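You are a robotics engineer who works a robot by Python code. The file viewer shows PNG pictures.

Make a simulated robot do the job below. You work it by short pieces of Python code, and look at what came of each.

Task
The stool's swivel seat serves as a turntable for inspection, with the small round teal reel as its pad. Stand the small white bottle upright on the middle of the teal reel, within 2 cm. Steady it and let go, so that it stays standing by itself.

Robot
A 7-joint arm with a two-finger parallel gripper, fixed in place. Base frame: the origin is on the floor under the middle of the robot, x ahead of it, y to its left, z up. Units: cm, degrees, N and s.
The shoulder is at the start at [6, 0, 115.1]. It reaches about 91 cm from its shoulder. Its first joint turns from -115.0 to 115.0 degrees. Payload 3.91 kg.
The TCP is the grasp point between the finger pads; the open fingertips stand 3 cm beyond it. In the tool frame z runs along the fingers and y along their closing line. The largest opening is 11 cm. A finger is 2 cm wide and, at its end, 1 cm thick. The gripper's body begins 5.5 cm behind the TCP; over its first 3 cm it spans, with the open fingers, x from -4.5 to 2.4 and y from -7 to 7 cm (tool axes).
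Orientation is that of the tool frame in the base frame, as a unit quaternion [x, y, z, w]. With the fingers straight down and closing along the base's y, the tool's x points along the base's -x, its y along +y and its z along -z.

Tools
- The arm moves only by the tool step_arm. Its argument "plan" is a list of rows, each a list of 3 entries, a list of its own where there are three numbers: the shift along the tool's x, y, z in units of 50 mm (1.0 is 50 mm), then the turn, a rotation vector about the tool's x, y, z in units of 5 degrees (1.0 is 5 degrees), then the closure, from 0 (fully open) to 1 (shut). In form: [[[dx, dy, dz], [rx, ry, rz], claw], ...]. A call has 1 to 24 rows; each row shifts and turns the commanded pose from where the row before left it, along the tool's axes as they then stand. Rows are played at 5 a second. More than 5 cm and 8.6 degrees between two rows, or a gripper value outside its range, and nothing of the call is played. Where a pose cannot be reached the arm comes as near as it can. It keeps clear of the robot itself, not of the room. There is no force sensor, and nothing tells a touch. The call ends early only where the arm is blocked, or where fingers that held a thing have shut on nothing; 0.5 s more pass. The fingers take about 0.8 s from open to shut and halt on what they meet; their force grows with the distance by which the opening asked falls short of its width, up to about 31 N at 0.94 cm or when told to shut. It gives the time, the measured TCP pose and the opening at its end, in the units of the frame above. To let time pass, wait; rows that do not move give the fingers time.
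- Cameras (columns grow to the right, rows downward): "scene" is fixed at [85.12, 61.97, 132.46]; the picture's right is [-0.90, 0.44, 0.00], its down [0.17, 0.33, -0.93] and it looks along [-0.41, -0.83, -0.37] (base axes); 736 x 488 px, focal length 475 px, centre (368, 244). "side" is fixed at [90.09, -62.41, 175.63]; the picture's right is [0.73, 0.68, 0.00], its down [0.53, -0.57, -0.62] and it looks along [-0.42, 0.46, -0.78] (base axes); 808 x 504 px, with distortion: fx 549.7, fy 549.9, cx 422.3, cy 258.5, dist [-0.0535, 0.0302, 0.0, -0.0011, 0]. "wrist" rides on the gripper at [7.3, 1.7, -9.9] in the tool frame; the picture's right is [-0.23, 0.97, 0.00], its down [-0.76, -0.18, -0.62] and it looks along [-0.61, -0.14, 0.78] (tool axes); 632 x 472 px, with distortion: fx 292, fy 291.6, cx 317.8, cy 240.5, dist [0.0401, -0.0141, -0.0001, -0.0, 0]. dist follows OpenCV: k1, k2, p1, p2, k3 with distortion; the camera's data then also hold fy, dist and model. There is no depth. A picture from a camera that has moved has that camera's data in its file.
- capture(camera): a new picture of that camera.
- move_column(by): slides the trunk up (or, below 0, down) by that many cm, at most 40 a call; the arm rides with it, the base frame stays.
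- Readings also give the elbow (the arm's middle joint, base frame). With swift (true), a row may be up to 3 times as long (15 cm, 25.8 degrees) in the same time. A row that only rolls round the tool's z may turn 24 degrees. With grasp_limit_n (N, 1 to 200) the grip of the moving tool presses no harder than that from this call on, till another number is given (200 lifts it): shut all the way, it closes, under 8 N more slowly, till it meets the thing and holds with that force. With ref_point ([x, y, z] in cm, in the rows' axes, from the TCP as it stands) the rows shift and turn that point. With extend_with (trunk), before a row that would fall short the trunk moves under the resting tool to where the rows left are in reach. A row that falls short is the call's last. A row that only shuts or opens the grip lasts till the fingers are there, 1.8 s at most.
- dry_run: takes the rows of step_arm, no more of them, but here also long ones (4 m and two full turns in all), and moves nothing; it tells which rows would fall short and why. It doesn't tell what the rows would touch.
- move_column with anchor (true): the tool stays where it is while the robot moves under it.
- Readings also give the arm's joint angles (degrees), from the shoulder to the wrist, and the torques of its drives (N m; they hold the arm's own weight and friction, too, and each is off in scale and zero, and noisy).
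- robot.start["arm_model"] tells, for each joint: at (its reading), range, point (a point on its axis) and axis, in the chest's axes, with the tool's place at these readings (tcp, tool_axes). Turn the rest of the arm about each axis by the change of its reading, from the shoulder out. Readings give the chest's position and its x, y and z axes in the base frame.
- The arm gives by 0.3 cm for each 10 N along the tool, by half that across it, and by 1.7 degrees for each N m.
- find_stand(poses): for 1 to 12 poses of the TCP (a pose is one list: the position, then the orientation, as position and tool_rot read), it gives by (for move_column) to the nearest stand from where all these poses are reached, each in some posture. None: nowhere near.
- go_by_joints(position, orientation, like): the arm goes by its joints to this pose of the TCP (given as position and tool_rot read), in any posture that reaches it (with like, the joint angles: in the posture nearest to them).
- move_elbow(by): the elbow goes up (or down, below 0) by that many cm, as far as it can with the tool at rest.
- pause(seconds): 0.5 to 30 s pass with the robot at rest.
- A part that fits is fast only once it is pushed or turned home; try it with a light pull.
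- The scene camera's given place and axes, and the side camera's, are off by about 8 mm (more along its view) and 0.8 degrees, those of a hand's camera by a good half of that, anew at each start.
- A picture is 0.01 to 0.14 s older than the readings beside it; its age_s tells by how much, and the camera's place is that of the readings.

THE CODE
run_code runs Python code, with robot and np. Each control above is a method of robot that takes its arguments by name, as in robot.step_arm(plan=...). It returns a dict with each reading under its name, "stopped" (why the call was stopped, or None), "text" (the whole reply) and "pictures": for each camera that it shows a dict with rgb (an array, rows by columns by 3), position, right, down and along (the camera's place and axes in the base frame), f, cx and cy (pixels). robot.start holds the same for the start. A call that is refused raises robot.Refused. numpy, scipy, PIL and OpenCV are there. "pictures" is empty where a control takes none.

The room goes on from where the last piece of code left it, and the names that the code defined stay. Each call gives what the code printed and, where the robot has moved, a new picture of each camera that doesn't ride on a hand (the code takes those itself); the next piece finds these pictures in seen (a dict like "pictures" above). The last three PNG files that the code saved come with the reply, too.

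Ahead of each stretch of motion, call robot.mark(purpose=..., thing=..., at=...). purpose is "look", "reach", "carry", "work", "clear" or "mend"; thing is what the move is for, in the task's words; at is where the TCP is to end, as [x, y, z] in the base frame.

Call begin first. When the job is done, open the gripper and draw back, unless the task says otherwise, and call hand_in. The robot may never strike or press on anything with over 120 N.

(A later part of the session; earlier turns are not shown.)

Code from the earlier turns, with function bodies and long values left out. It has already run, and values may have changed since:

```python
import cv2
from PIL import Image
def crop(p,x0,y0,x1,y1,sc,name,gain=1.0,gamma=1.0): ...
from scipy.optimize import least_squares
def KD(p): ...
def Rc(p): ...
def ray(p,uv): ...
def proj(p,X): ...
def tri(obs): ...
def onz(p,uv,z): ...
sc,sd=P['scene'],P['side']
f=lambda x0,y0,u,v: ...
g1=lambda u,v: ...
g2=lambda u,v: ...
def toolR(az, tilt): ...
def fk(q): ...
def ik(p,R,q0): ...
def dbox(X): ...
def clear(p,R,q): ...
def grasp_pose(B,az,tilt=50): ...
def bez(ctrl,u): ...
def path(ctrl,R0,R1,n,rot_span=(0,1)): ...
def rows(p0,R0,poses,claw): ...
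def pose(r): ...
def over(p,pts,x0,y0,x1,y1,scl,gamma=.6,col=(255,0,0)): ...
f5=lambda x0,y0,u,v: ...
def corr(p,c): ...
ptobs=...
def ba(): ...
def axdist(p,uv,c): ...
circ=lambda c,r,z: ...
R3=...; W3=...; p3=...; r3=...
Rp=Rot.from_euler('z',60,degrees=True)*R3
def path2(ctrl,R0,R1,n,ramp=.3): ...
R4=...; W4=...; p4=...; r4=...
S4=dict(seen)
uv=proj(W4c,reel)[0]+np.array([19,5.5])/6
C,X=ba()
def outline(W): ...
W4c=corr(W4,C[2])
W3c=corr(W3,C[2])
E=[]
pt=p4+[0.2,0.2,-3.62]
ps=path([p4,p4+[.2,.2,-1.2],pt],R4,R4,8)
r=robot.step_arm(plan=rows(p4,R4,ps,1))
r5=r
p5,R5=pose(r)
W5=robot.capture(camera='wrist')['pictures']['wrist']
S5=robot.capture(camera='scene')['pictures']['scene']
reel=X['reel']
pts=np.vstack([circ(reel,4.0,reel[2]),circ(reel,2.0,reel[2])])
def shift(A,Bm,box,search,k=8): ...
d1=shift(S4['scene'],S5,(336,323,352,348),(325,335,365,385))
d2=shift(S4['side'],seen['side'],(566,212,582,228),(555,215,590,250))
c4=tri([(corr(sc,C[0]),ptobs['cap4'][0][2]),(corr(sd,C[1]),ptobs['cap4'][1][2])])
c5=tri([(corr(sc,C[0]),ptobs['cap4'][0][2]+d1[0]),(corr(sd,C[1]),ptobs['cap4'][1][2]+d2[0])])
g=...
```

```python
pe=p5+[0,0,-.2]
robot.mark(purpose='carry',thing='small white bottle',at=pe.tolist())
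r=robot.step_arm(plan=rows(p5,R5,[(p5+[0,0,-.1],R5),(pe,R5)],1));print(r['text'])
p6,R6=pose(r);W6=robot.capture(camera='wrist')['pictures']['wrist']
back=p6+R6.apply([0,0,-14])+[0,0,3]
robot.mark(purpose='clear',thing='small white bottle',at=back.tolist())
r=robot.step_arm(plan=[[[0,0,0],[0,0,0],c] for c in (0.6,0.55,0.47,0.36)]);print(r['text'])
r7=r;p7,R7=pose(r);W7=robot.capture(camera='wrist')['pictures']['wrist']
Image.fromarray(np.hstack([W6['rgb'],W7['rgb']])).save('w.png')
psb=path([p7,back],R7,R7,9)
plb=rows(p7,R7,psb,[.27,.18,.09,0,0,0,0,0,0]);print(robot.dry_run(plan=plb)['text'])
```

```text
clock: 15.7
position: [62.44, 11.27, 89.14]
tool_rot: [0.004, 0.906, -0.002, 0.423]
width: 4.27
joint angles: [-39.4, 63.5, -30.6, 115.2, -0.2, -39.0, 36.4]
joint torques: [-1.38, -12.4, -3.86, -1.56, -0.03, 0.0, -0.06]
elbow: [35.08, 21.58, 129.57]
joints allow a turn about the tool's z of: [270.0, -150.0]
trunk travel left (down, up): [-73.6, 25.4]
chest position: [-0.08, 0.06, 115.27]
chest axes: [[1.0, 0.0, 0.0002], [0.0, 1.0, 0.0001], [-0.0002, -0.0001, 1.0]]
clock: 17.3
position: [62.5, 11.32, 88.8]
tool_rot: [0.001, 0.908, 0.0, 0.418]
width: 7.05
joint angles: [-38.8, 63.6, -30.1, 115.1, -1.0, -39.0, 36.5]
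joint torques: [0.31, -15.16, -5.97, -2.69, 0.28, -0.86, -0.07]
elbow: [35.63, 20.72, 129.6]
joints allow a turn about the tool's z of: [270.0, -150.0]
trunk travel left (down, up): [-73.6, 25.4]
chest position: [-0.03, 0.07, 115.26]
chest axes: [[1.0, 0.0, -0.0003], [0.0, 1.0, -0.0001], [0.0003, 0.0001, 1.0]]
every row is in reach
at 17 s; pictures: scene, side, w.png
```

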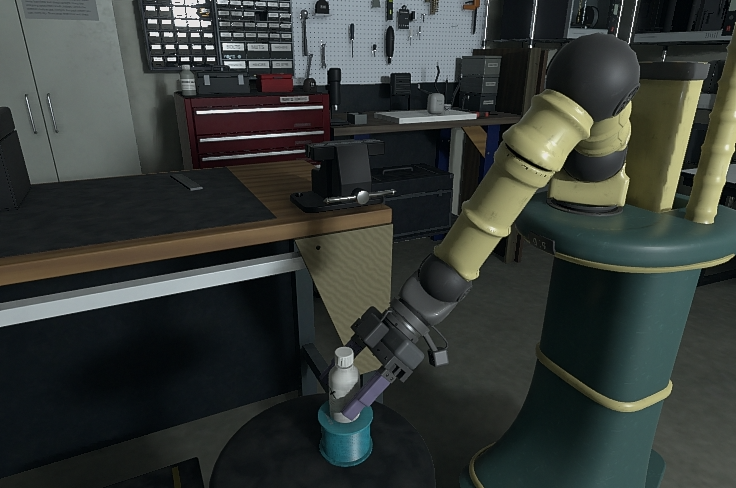

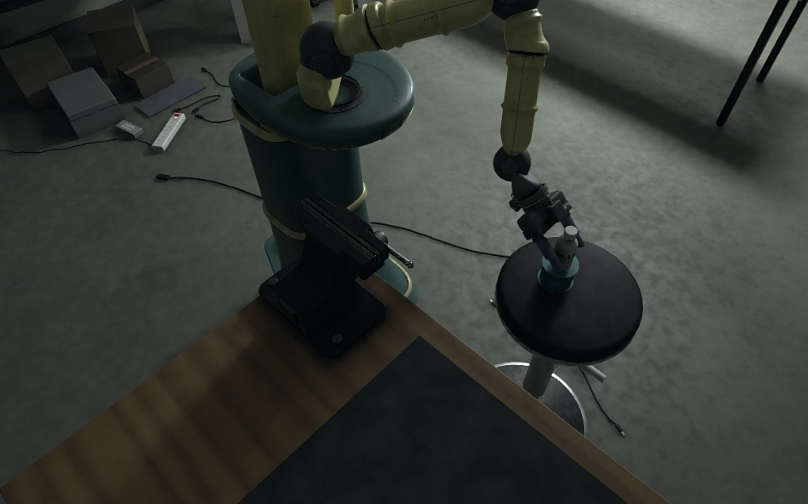

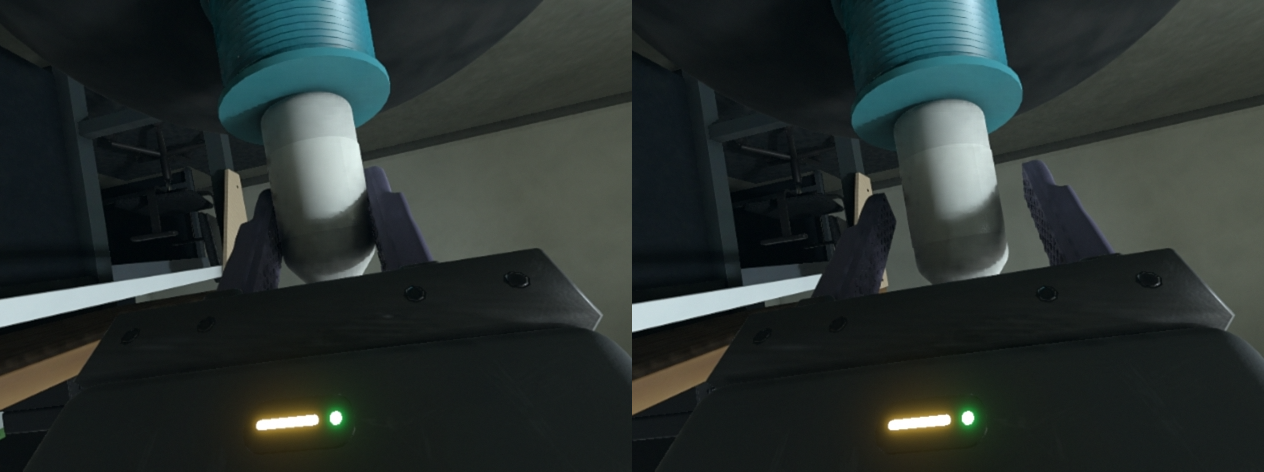

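```python
robot.mark(purpose='clear',thing='small white bottle',at=back.tolist())
r=robot.step_arm(plan=plb);print(r['text'])
import time
Sa=robot.capture(camera='scene')['pictures']['scene']
time.sleep(1.5)
Sb=robot.capture(camera='scene')['pictures']['scene'];Db=robot.capture(camera='side')['pictures']['side'];W8=robot.capture(camera='wrist')['pictures']['wrist']
print('still',shift(Sa,Sb,(330,345,360,425),(320,335,370,435)))
print('reel moved',shift(sc,Sb,(316,430,376,468),(306,420,386,478)))
d1=shift(S4['scene'],Sb,(336,323,352,348),(325,335,365,385));d2=shift(S4['side'],Db,(566,212,582,228),(555,215,590,250))
c=tri([(corr(sc,C[0]),ptobs['cap4'][0][2]+d1[0]),(corr(sd,C[1]),ptobs['cap4'][1][2]+d2[0])]);print(c,'cap - reel',c[0]-reel)
Image.fromarray(np.hstack([crop(Sb,290,300,440,480,4,None,gamma=.7),crop(Db,490,140,640,320,4,None,gamma=.7)])).save('a.png')
```

```text
clock: 19.6
position: [51.51, 11.34, 100.94]
tool_rot: [0.004, 0.908, -0.001, 0.419]
width: 10.99
joint angles: [-51.4, 40.8, -37.3, 139.7, 0.1, -39.3, 31.4]
joint torques: [0.34, -10.65, -4.39, -3.39, 0.38, -1.0, 0.04]
elbow: [24.94, 20.28, 142.34]
joints allow a turn about the tool's z of: [270.0, -240.0]
trunk travel left (down, up): [-73.6, 25.4]
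chest position: [0.03, 0.03, 115.01]
chest axes: [[1.0, 0.0, -0.0001], [0.0, 1.0, -0.0001], [0.0001, 0.0001, 1.0]]
still (array([0., 0.]), 0.9998120069503784)
reel moved (array([0., 0.]), 0.9993628263473511)
(array([63.2 , 11.15, 94.17]), array([0.03, 0.03])) cap - reel [ 0.01  0.03 10.64]
at 20 s; pictures: scene, side, a.png
```

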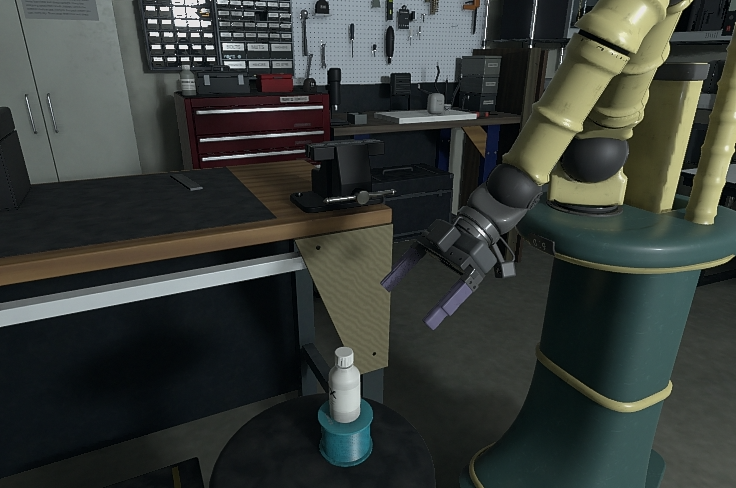

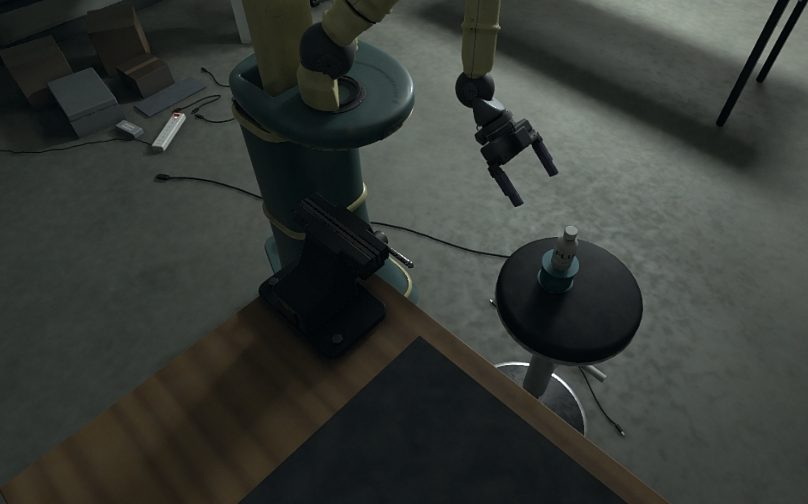

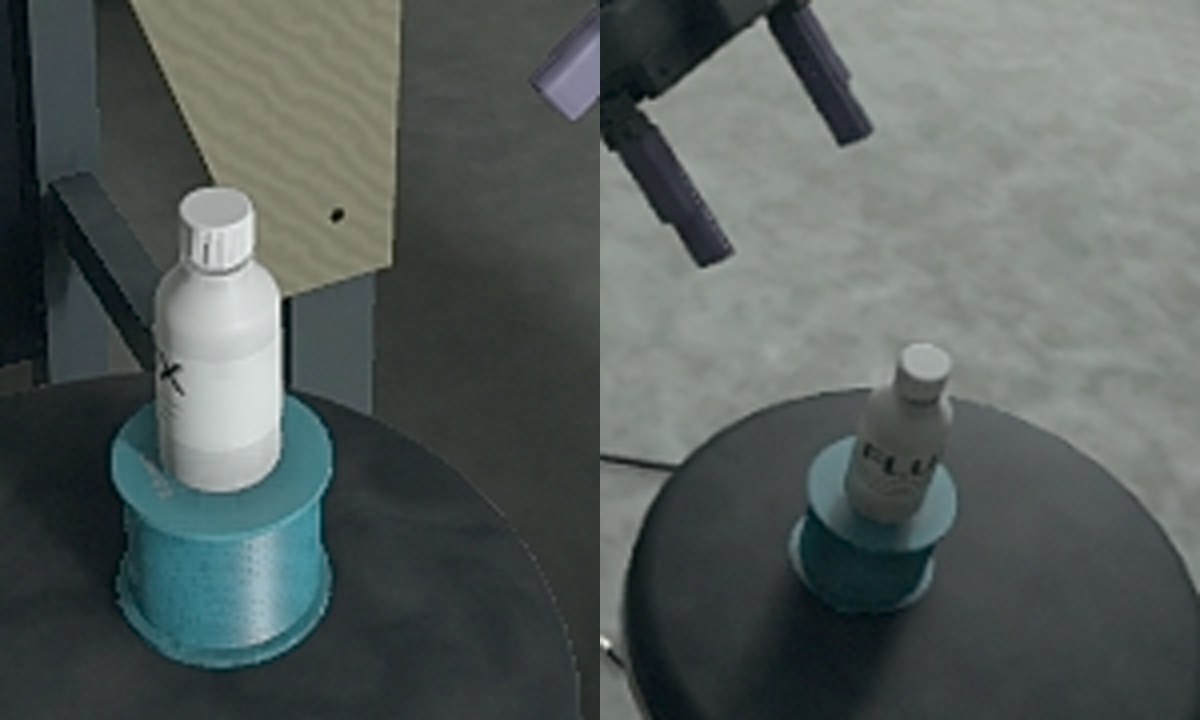

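Request:
hand_in()

```text
Handed in.
```

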